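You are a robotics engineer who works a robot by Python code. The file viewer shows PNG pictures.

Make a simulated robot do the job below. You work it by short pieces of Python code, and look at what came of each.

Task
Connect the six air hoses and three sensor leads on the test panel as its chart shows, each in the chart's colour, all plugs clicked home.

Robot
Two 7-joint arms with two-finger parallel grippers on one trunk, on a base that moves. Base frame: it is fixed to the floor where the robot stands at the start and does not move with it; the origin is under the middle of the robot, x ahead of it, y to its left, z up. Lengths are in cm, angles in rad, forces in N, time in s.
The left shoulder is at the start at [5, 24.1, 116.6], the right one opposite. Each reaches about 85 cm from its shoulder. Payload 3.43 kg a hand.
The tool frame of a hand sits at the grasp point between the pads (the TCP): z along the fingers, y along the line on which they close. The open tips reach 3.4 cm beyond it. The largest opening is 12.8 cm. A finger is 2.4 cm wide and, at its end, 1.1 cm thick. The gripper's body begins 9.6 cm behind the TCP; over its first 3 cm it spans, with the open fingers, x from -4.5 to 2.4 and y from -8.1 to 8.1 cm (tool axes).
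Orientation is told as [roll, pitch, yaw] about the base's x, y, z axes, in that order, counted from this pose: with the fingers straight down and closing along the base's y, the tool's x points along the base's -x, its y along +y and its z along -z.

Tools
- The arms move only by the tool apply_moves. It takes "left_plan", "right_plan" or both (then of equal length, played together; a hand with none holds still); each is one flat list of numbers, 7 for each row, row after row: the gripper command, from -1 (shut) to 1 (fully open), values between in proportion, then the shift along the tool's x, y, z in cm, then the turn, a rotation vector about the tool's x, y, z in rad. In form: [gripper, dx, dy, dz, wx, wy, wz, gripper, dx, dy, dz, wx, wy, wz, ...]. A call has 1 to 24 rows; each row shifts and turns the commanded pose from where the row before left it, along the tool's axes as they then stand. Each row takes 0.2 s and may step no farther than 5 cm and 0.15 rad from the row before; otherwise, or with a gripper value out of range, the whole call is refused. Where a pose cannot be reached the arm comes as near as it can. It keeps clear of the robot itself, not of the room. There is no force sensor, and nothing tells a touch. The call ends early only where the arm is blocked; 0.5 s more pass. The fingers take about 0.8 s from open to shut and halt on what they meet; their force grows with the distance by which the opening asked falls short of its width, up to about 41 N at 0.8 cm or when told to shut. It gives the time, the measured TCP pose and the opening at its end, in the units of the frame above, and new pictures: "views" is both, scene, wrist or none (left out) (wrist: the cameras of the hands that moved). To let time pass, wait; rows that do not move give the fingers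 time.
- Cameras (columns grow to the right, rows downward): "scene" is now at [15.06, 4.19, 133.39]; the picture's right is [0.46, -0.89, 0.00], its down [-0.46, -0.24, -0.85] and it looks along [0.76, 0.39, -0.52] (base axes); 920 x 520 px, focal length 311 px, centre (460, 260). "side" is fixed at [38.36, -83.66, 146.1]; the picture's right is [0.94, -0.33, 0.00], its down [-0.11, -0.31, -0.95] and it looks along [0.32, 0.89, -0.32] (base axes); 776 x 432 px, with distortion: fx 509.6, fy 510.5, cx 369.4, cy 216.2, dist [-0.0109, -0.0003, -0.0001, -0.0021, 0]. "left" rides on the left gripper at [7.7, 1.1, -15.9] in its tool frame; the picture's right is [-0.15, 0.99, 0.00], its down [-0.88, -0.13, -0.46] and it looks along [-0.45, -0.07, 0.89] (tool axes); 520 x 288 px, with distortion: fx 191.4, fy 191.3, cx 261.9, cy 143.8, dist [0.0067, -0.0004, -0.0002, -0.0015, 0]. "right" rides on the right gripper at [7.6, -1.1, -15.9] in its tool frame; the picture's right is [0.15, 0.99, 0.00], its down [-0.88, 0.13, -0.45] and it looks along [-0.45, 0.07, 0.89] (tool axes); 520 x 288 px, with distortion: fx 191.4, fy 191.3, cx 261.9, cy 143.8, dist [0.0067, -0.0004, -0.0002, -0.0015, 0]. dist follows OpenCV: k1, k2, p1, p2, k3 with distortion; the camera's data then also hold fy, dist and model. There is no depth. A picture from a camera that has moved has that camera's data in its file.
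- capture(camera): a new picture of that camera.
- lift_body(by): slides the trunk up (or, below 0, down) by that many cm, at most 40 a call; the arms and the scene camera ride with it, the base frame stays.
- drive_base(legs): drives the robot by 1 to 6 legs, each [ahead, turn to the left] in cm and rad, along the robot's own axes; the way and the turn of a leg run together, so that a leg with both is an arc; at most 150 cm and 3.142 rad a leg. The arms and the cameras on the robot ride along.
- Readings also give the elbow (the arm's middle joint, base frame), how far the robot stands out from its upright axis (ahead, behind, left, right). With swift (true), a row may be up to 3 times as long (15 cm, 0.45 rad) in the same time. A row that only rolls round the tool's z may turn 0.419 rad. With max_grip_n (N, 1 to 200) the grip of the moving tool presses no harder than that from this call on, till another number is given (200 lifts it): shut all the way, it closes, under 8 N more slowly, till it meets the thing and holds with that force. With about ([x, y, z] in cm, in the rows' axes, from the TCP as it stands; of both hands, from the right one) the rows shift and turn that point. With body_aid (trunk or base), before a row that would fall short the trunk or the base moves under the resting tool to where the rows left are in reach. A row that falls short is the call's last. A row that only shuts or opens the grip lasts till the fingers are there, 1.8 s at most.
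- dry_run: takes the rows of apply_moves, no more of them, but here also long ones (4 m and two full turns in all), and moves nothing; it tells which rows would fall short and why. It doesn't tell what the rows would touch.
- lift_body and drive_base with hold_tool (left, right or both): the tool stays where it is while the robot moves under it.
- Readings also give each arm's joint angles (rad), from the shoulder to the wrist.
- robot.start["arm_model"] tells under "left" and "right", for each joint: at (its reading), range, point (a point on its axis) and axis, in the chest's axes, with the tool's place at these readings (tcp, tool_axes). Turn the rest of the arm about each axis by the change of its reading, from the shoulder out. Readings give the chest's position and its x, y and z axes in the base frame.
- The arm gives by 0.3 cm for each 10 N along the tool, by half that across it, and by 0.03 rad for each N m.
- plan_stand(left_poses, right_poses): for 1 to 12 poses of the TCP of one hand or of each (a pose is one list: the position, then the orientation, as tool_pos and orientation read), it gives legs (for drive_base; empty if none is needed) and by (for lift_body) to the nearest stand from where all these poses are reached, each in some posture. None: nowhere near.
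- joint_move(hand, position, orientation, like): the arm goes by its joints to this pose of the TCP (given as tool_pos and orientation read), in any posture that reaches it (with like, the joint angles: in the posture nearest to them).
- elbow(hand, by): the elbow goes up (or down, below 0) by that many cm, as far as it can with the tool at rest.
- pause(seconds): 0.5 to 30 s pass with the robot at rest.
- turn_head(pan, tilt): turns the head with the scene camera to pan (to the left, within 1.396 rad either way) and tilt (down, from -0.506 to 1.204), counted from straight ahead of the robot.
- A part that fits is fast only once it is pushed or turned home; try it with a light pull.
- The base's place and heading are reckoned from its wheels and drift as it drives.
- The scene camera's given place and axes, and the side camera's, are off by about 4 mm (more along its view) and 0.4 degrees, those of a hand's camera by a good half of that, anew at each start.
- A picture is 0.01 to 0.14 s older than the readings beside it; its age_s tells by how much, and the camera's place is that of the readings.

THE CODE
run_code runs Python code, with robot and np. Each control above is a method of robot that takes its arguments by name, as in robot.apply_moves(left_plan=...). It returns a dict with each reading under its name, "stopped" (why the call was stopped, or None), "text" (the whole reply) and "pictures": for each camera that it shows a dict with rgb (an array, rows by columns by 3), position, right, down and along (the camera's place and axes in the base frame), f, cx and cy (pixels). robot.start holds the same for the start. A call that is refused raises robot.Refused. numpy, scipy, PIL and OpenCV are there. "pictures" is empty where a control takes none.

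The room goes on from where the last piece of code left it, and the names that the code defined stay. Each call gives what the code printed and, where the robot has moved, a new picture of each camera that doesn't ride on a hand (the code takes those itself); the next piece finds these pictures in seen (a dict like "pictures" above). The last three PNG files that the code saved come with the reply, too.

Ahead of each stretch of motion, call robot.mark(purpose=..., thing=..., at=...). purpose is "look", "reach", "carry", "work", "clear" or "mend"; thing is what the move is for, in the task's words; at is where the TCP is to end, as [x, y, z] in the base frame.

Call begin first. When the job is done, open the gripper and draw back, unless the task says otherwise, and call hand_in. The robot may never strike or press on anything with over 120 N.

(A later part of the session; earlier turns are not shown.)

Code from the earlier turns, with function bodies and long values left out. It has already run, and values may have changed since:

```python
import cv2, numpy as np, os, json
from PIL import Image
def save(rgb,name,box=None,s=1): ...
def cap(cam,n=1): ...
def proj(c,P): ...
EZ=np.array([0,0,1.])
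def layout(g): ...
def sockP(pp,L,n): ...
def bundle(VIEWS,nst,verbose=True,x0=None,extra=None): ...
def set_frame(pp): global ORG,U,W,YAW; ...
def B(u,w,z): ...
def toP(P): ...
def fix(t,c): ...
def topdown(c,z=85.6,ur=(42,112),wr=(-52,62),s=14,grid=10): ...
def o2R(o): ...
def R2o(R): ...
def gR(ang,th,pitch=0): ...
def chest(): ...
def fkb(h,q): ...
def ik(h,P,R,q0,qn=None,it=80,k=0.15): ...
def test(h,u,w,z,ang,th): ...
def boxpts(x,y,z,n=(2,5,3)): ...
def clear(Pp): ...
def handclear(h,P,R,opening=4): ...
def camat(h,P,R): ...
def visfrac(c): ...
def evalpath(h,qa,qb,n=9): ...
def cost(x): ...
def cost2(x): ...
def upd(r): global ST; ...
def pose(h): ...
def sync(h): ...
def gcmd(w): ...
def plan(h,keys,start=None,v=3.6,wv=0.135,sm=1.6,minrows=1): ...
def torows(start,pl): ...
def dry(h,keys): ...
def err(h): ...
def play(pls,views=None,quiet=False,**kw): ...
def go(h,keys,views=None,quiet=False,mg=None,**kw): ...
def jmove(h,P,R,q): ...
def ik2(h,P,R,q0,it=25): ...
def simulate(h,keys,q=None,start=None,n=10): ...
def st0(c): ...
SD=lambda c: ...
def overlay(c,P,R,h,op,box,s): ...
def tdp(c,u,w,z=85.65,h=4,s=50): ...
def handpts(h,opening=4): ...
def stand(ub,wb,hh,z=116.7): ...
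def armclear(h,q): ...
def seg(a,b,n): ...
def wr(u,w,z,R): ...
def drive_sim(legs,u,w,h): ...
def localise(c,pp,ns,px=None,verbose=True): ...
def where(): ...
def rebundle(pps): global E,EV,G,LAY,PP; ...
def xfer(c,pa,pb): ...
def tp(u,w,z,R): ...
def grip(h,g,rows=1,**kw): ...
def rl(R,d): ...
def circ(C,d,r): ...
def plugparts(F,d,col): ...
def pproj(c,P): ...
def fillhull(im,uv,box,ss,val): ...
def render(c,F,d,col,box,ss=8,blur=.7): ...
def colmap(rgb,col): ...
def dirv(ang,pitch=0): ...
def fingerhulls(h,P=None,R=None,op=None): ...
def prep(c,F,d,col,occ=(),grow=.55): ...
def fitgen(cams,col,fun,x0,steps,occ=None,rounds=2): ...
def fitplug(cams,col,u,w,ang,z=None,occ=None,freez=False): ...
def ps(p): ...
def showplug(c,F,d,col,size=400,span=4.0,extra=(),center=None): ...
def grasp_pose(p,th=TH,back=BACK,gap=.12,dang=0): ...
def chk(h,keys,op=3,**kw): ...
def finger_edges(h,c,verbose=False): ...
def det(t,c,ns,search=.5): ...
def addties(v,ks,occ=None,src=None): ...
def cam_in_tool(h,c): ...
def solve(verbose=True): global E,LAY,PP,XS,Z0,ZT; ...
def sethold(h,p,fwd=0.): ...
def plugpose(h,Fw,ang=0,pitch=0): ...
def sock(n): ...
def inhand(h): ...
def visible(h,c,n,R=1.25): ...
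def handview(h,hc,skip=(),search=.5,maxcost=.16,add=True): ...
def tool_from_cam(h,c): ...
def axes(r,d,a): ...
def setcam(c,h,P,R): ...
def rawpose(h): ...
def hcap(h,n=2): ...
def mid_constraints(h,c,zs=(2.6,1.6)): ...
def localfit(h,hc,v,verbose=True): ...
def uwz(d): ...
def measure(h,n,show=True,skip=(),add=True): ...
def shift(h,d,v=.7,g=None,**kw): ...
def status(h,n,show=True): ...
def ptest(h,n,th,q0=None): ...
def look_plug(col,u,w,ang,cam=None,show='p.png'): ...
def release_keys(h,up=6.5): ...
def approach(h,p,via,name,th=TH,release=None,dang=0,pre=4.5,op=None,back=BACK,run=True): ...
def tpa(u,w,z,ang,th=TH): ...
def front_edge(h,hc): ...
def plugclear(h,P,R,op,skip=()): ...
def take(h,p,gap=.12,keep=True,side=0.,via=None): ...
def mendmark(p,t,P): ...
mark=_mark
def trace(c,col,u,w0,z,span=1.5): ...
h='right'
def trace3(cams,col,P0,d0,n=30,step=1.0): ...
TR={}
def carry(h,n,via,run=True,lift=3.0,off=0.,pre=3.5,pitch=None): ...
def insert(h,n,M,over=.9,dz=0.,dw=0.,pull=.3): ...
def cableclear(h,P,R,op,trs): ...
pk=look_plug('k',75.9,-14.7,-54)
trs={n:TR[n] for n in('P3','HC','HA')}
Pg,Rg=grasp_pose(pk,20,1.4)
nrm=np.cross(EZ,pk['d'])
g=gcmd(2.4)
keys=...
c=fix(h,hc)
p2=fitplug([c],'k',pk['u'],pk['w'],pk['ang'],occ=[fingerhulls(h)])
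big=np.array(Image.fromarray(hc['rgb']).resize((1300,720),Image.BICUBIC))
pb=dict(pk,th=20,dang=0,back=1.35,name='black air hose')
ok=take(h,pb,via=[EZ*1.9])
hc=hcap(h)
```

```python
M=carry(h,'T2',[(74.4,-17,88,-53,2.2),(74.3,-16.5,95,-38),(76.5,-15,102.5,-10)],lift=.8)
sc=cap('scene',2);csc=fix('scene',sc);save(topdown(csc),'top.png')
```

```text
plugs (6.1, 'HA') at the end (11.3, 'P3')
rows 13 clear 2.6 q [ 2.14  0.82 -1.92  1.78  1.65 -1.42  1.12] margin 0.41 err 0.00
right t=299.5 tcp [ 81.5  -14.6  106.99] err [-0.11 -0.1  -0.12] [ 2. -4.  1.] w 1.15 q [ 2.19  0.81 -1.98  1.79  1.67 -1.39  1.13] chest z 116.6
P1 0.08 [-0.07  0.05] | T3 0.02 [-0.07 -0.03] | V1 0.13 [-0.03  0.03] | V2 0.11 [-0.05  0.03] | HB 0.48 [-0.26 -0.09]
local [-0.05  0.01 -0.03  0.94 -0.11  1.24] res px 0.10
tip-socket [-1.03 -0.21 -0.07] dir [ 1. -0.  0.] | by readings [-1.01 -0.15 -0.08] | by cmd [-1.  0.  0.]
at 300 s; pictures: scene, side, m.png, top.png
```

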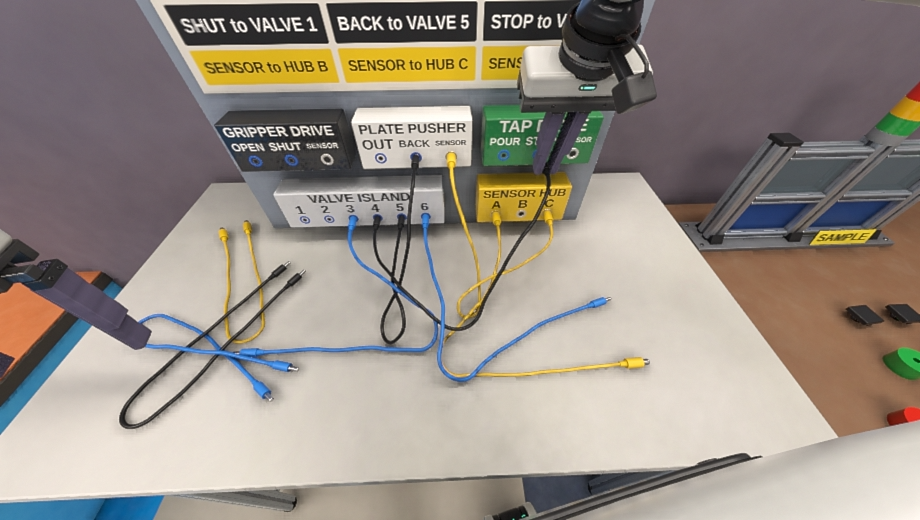

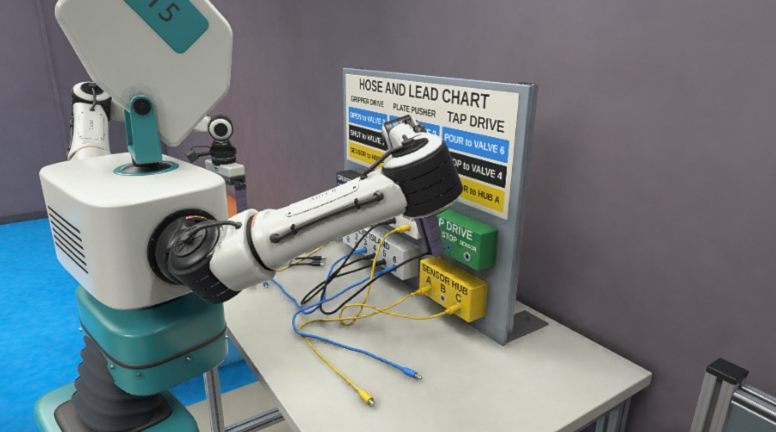

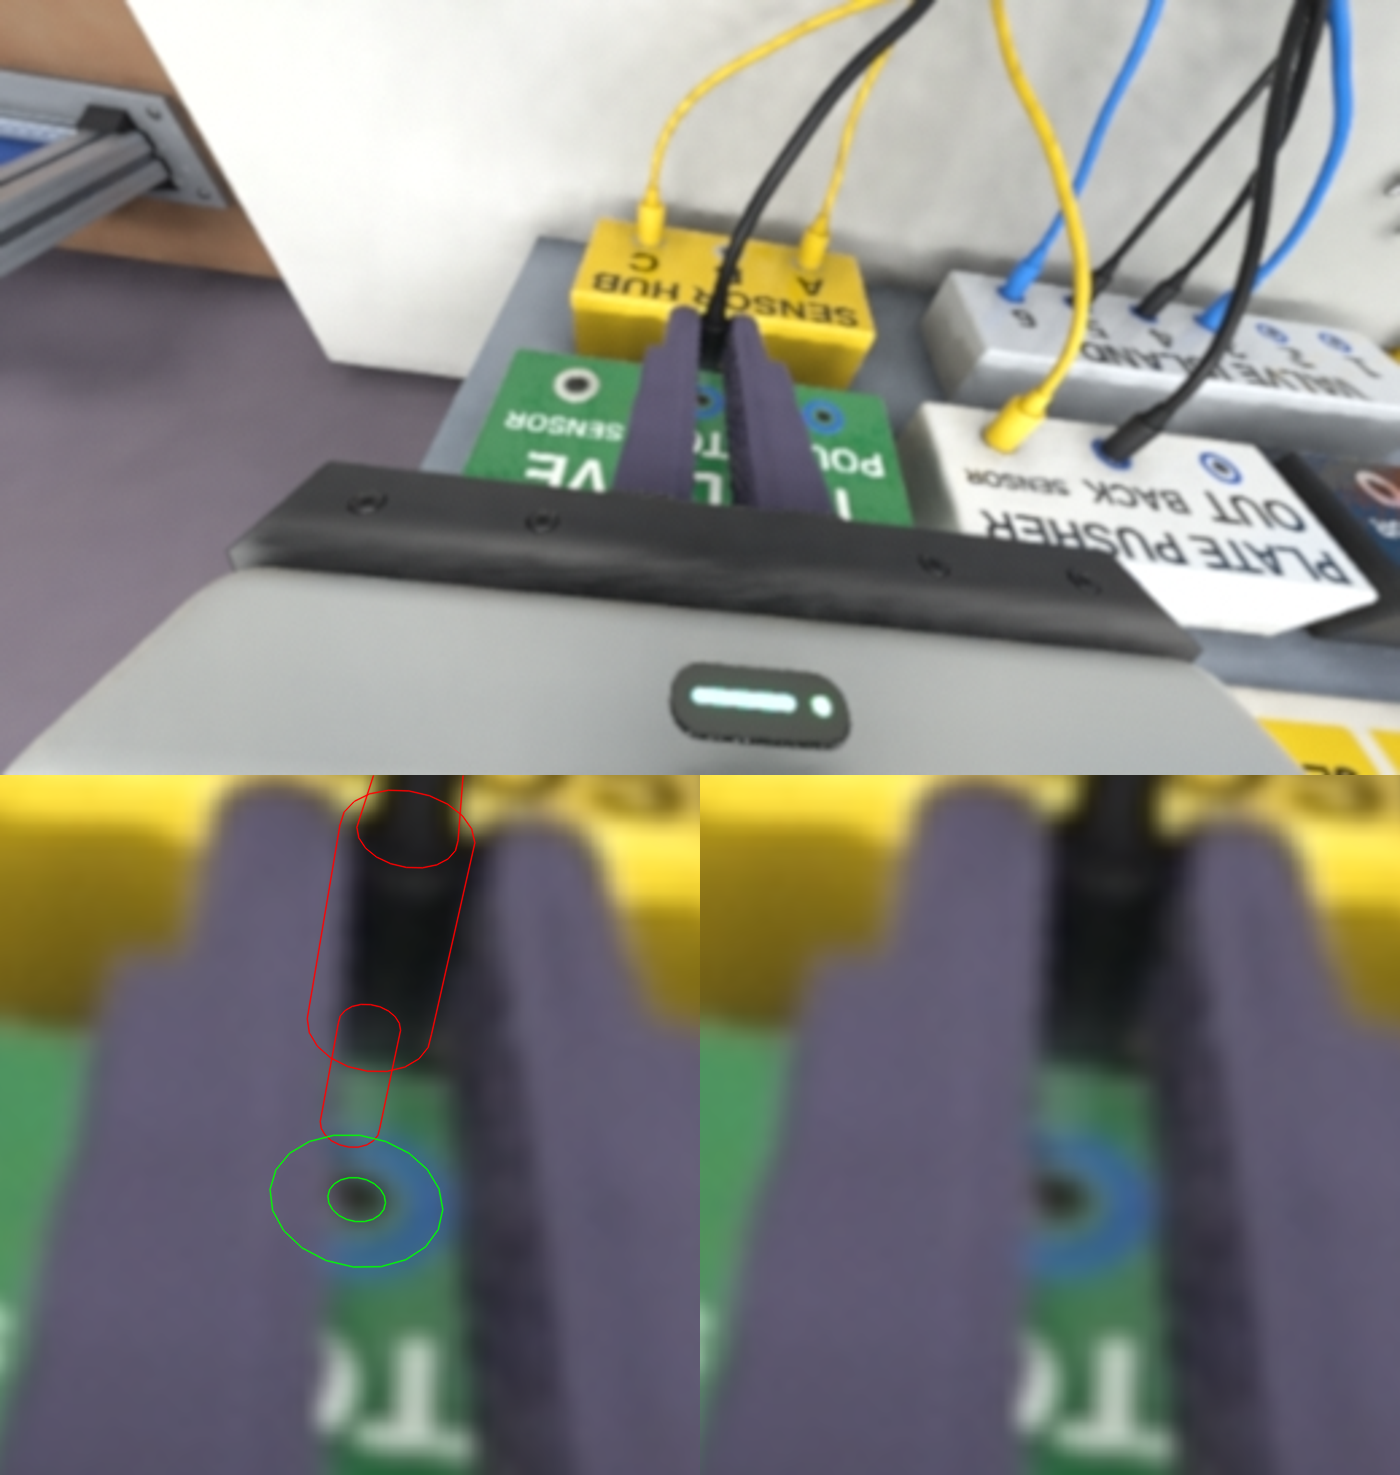

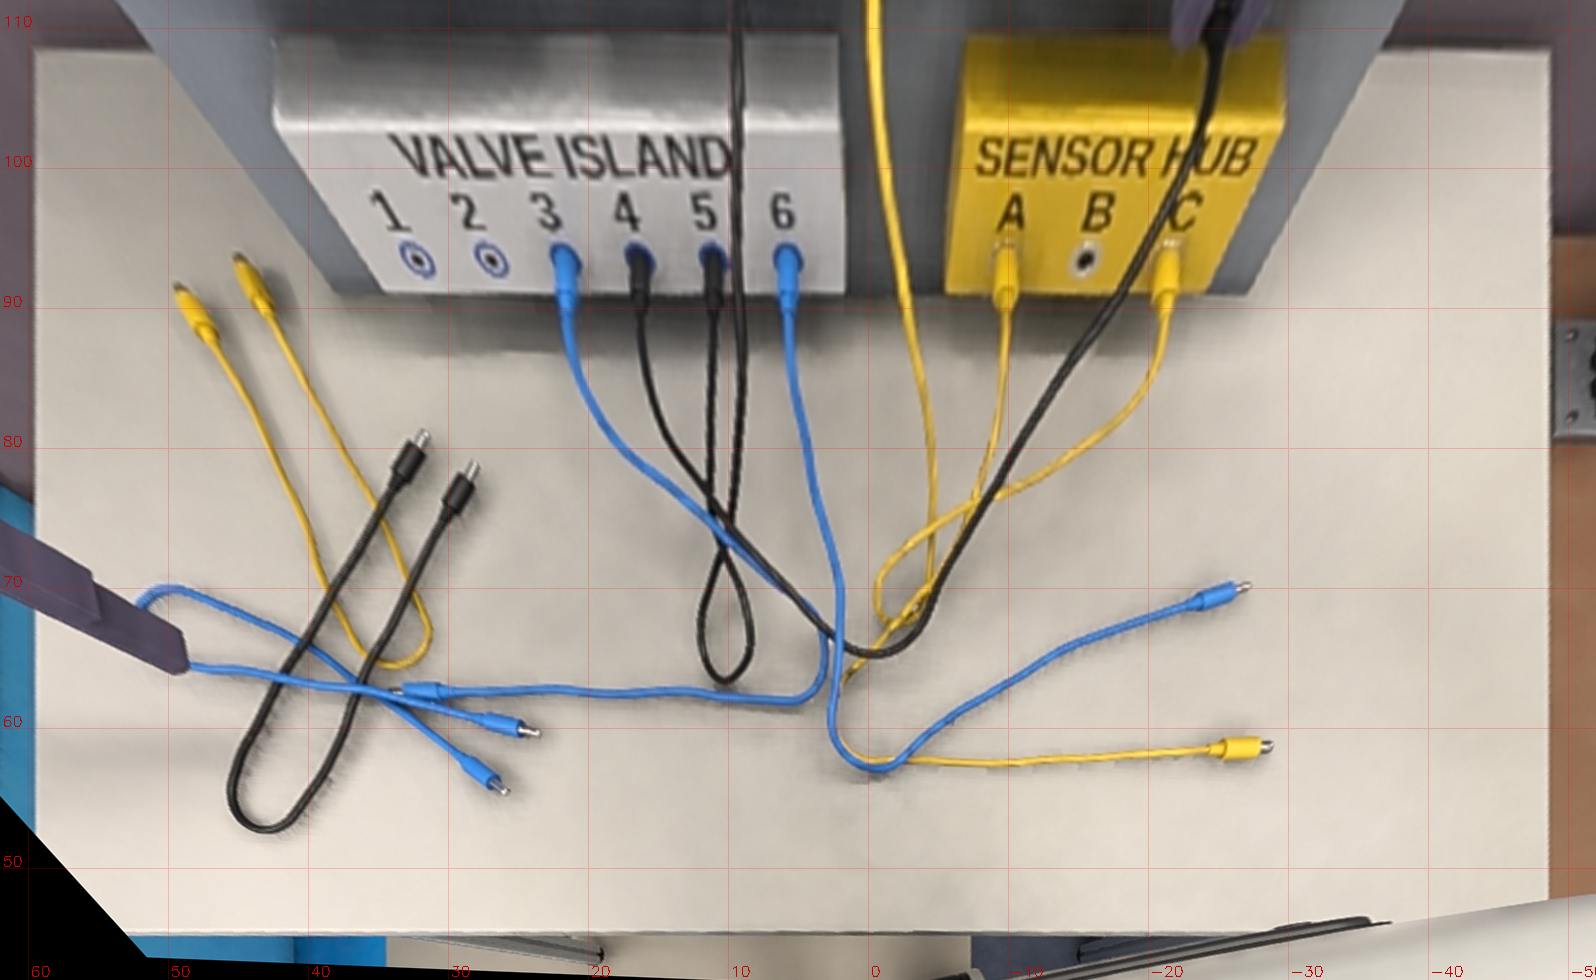

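```python
ok=insert('right','T2',M,dw=-.04)
```

```text
P1 0.11 [0.05 0.11] | T1 0.03 [-0.   0.1] | T3 0.02 [-0.02  0.11] | V2 0.12 [0.11 0.04] | HB 0.49 [-0.53 -0.05]
F-socket seen [ 0.09 -0.03 -0.04] read [ 0.11 -0.02 -0.17] cmd [0.93 0.17 0.07] rot err [ 5. 17.  3.]
P1 0.09 [-0.05  0.06] | T1 0.03 [-0.04  0.04] | T3 0.02 [-0.    0.04] | V2 0.20 [ 0.07 -0.02] | HB 0.53 [-0.63 -0.15]
F-socket seen [ 0.08 -0.03 -0.05] read [ 0.04 -0.01 -0.05] cmd [-0.21  0.17  0.07] rot err [  3. -12.   5.]
T2 HOME AND HOLDS width 1.15
at 303 s; pictures: scene, side, i.png
```

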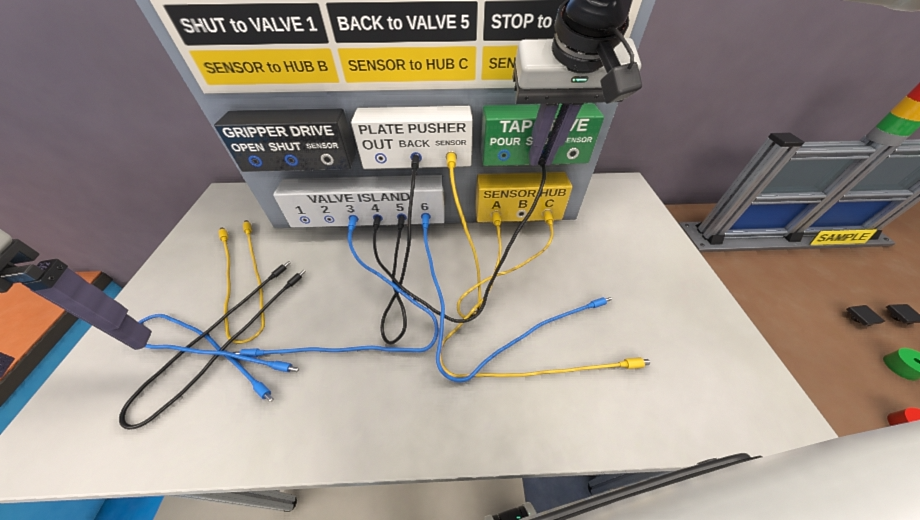

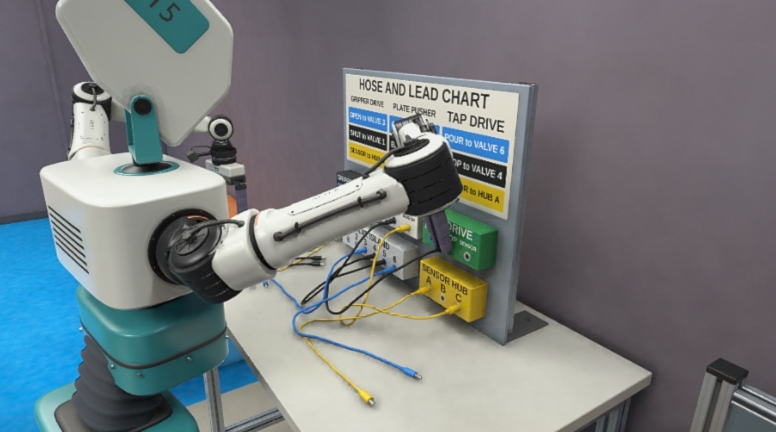

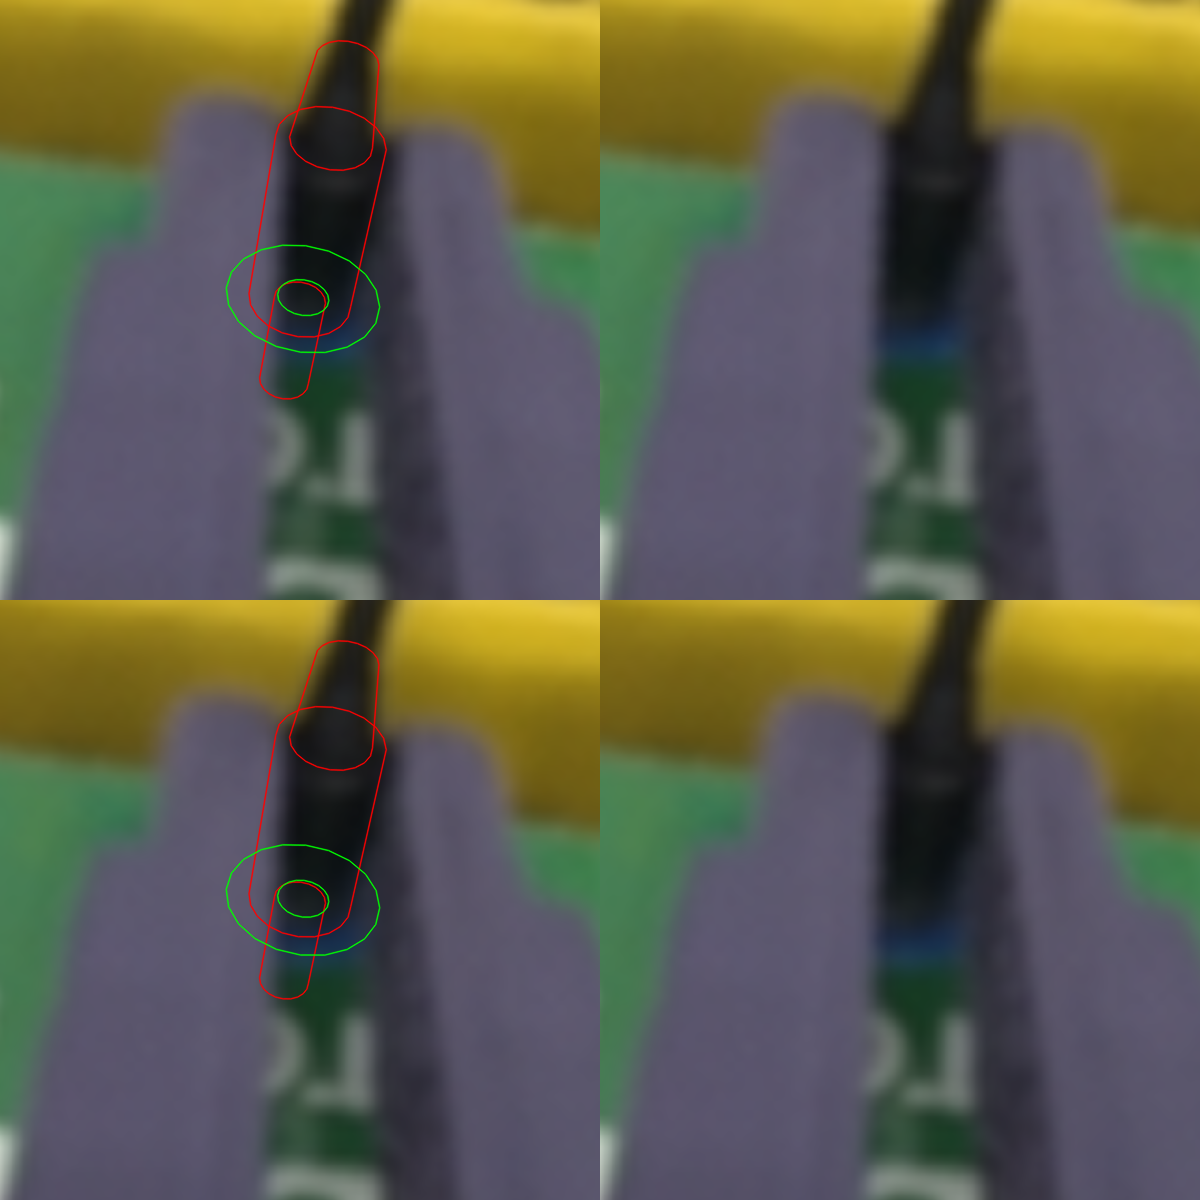

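```python
p=look_plug('b',69.5,-24.8,-70)
pb=approach(h,p,[tpa(75.5,-19.5,104,-35)],'blue air hose',release='black air hose')
```

```text
scene b u=69.42 w=-24.82 z=85.52 ang=-72.2 score=0.991
rows 14 clear 0.5 q [ 2.01  0.89 -2.13  2.16  1.52 -1.55  2.68] margin 0.33 err 0.00
right t=306.8 tcp [ 68.48 -22.2   92.72] err [-0.03 -0.18 -0.16] [-1.  2. -0.] w 2.84 q [ 2.05  0.88 -2.19  2.16  1.53 -1.51  2.67] chest z 116.69
hand  b u=69.40 w=-24.76 z=85.52 ang=-72.3 score=0.993 diff [-0.02  0.06  0.  ]
at 307 s; pictures: scene, side, p.png
```

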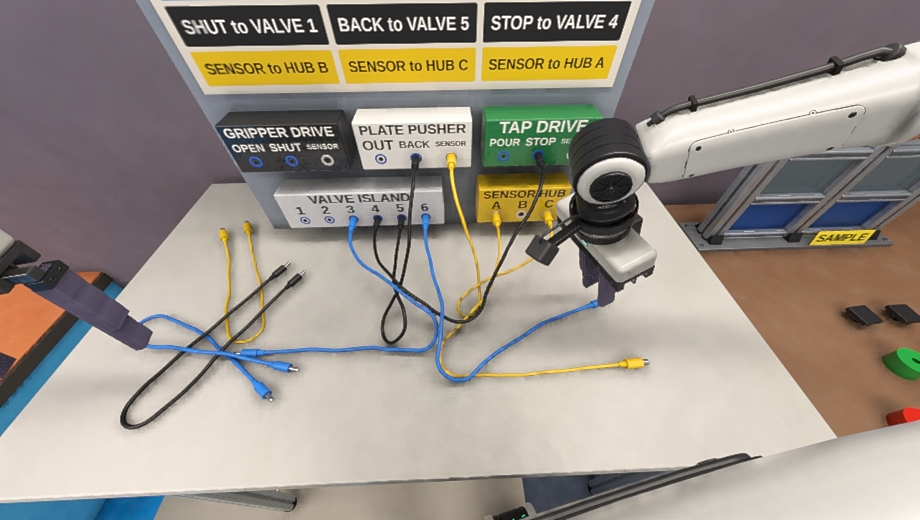

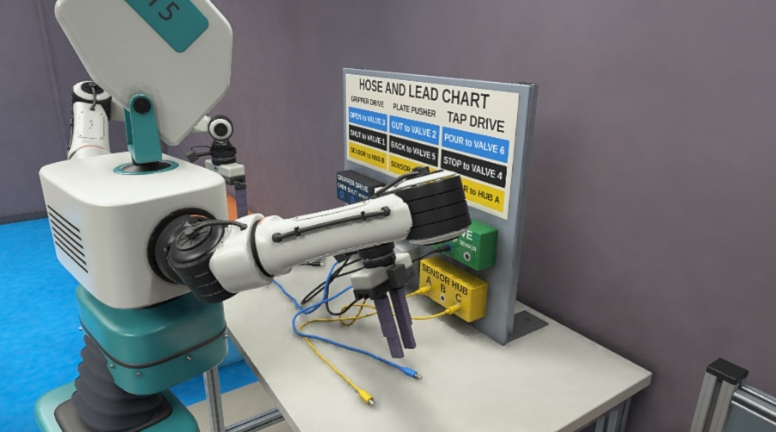

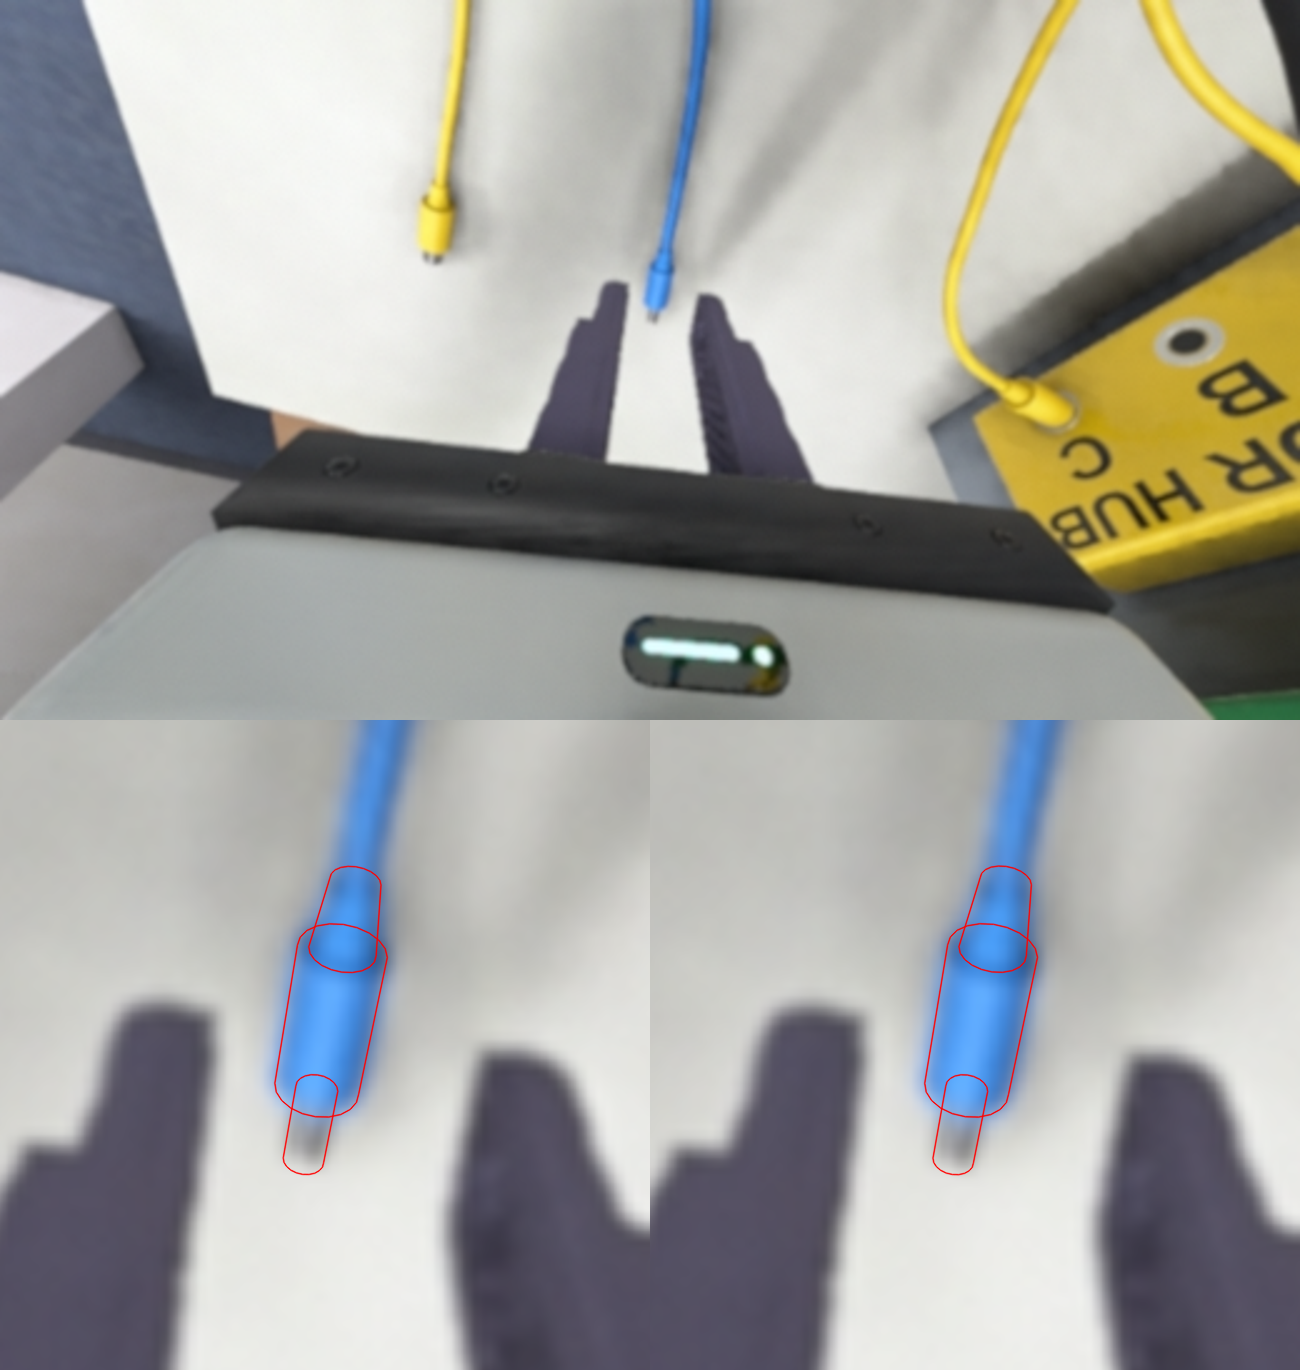

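```python
if take(h,pb):
    M=carry(h,'T1',[(70.5,-24,97,-58),(73,-17,106,-25),(76.5,-10,106,-3)])
```

```text
height error before closing -0.05
right t=308.9 tcp [ 68.79 -23.57  88.58] err [-0.18 -0.16 -0.07] [ 0.  3. -2.] w 1.15 q [ 1.85  0.94 -2.12  2.14  1.38 -1.52  2.66] chest z 116.79
hold [-1.37  0.    3.81] front edge 0.06 height error -0.05
plugs (3.3, 'T2') at the end (3.3, 'T2')
rows 16 clear 2.7 q [ 2.17  0.64 -1.98  1.71  1.71 -1.36  1.21] margin 0.32 err 0.00
right t=312.8 tcp [ 81.51  -8.82 106.89] err [ 0.04 -0.02 -0.21] [ 0.  0. -5.] w 1.15 q [ 2.02  0.68 -1.77  1.72  1.6  -1.49  1.22] chest z 116.59
G3 0.07 [-0.12  0.12] | P1 0.06 [-0.07  0.13] | T3 0.01 [-0.05  0.02] | V1 0.12 [-0.16  0.16] | V2 0.11 [-0.16  0.22] | HB 0.02 [-0.07  0.03]
local [ 0.    0.04 -0.06  0.1  -1.51  1.89] res px 0.23
tip-socket [-0.98 -0.1  -0.09] dir [ 1.  0. -0.] | by readings [-0.96 -0.07 -0.17] | by cmd [-1.  0.  0.]
at 313 s; pictures: scene, side, g.png, m.png
```

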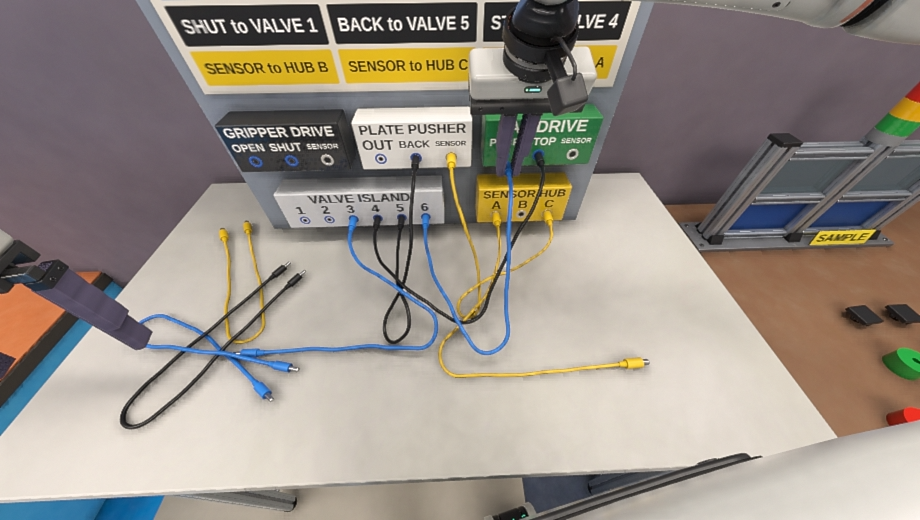

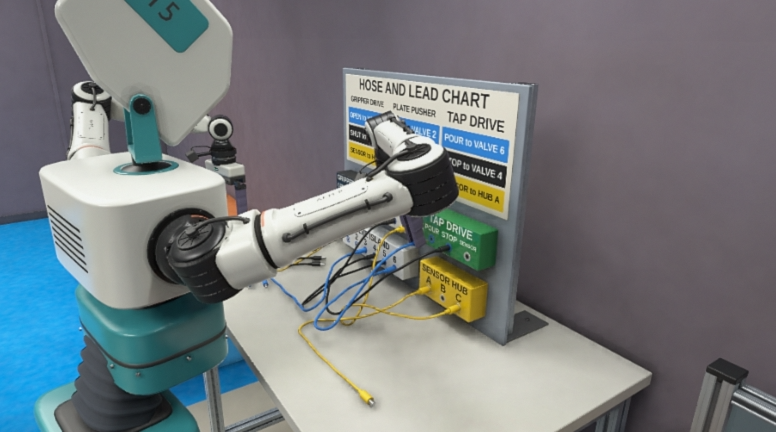

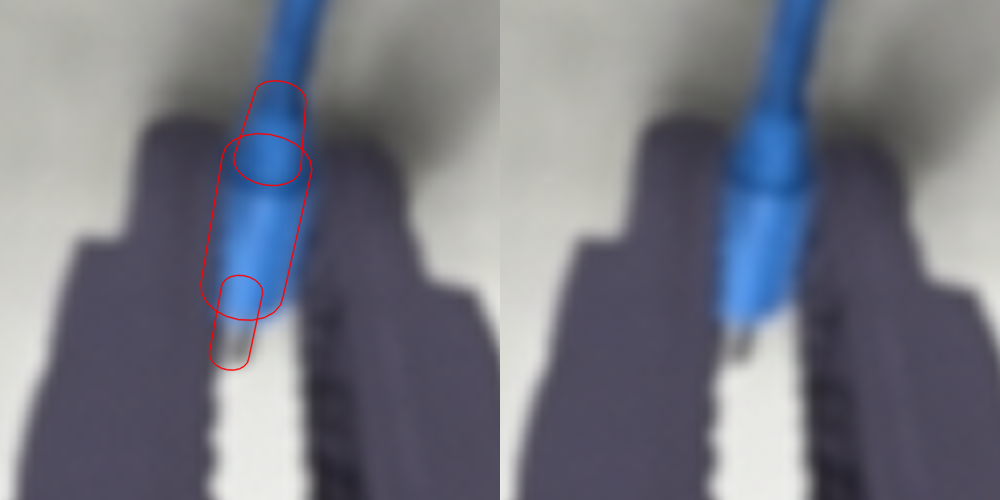

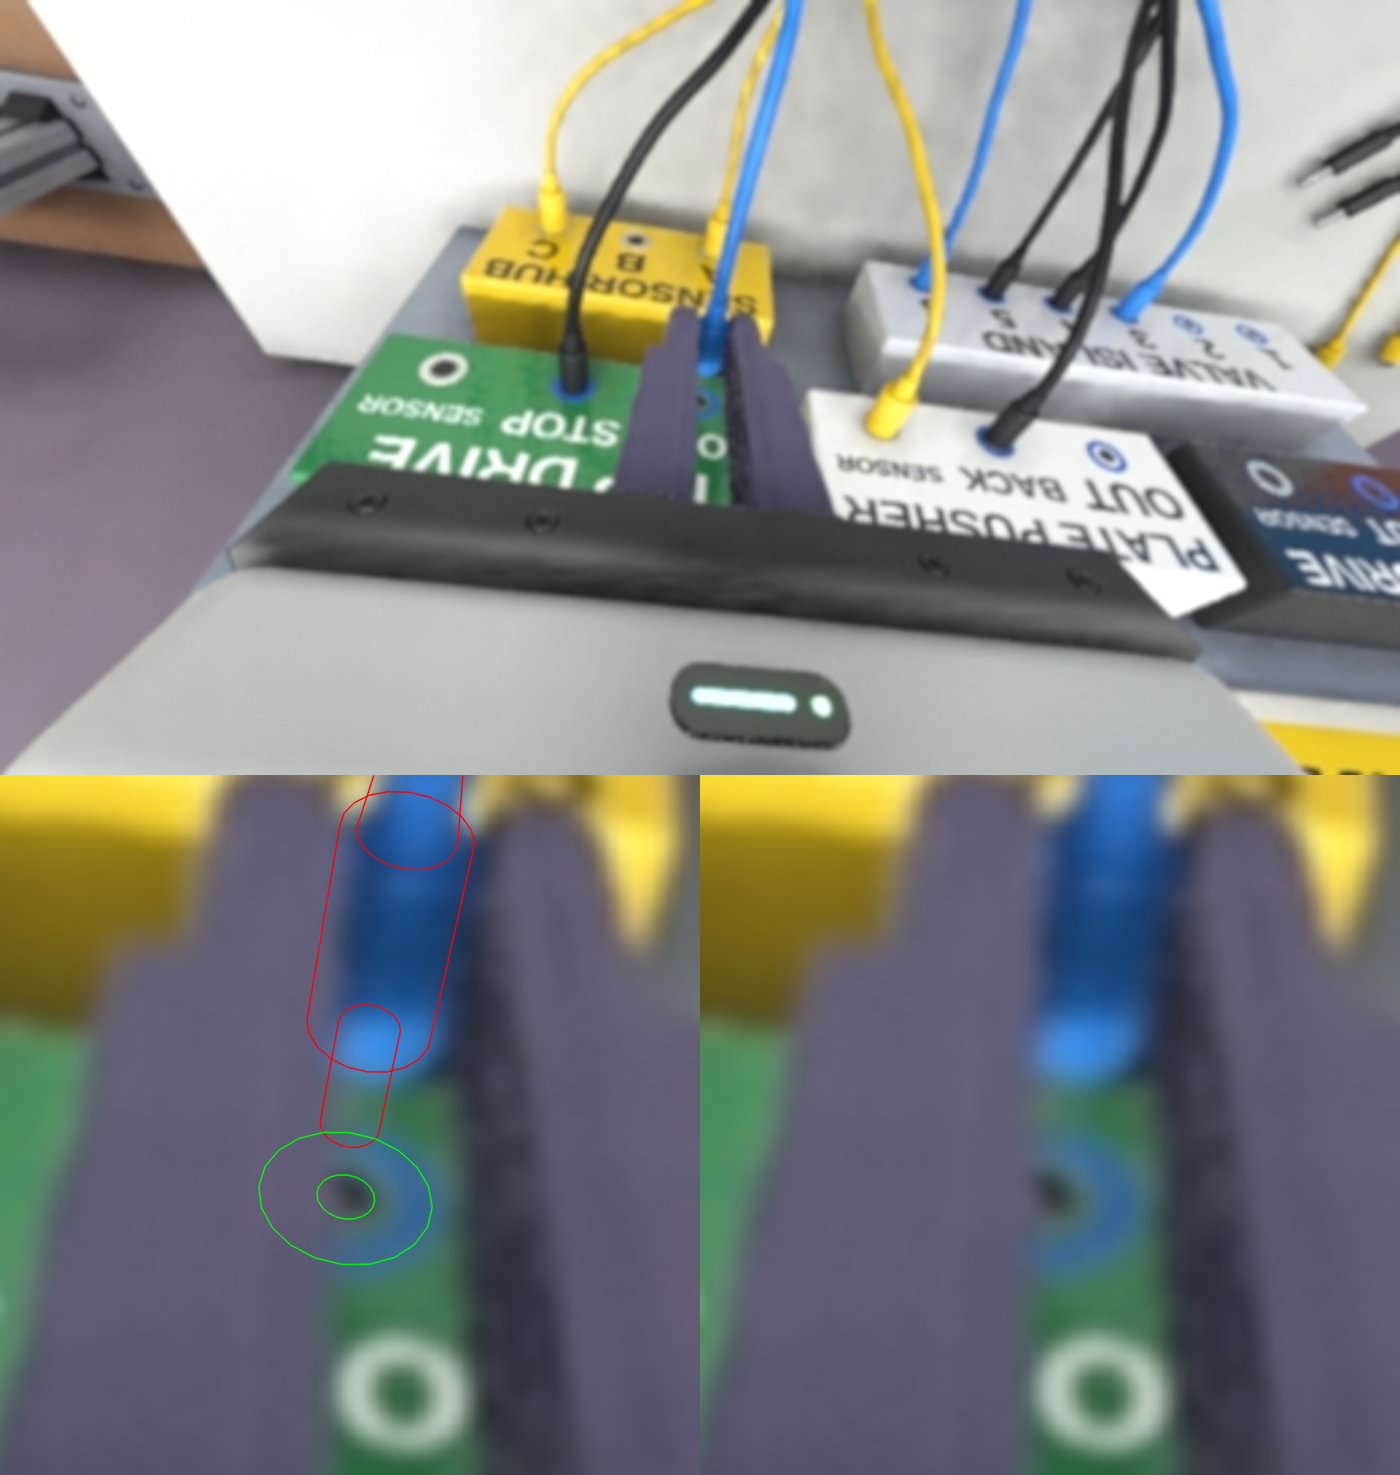

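```python
ok=insert('right','T1',M,dw=-.03)
sc=cap('scene',2);csc=fix('scene',sc);save(topdown(csc,ur=(42,100),wr=(0,62),s=22,grid=5),'top.png')
```

```text
G3 0.09 [-0.21  0.2 ] | P1 0.09 [-0.19  0.22] | T3 0.02 [-0.05  0.16] | V1 0.12 [-0.26  0.26] | V2 0.09 [-0.17  0.22] | HB 0.03 [-0.08  0.22]
F-socket seen [ 0.05 -0.02 -0.04] read [-0.    0.06 -0.16] cmd [0.88 0.07 0.09] rot err [ 2. 20. -1.]
G3 0.09 [0.13 0.02] | P1 0.07 [0.07 0.05] | T3 0.02 [-0.    0.02] | V1 0.11 [ 0.22 -0.03] | V2 0.10 [ 0.18 -0.02] | HB 0.02 [0.01 0.01]
F-socket seen [ 0.06 -0.03 -0.07] read [ 0.09 -0.03 -0.13] cmd [-0.25  0.07  0.09] rot err [-2. -8.  3.]
T1 HOME AND HOLDS width 1.15
at 315 s; pictures: scene, side, i.png, top.png
```

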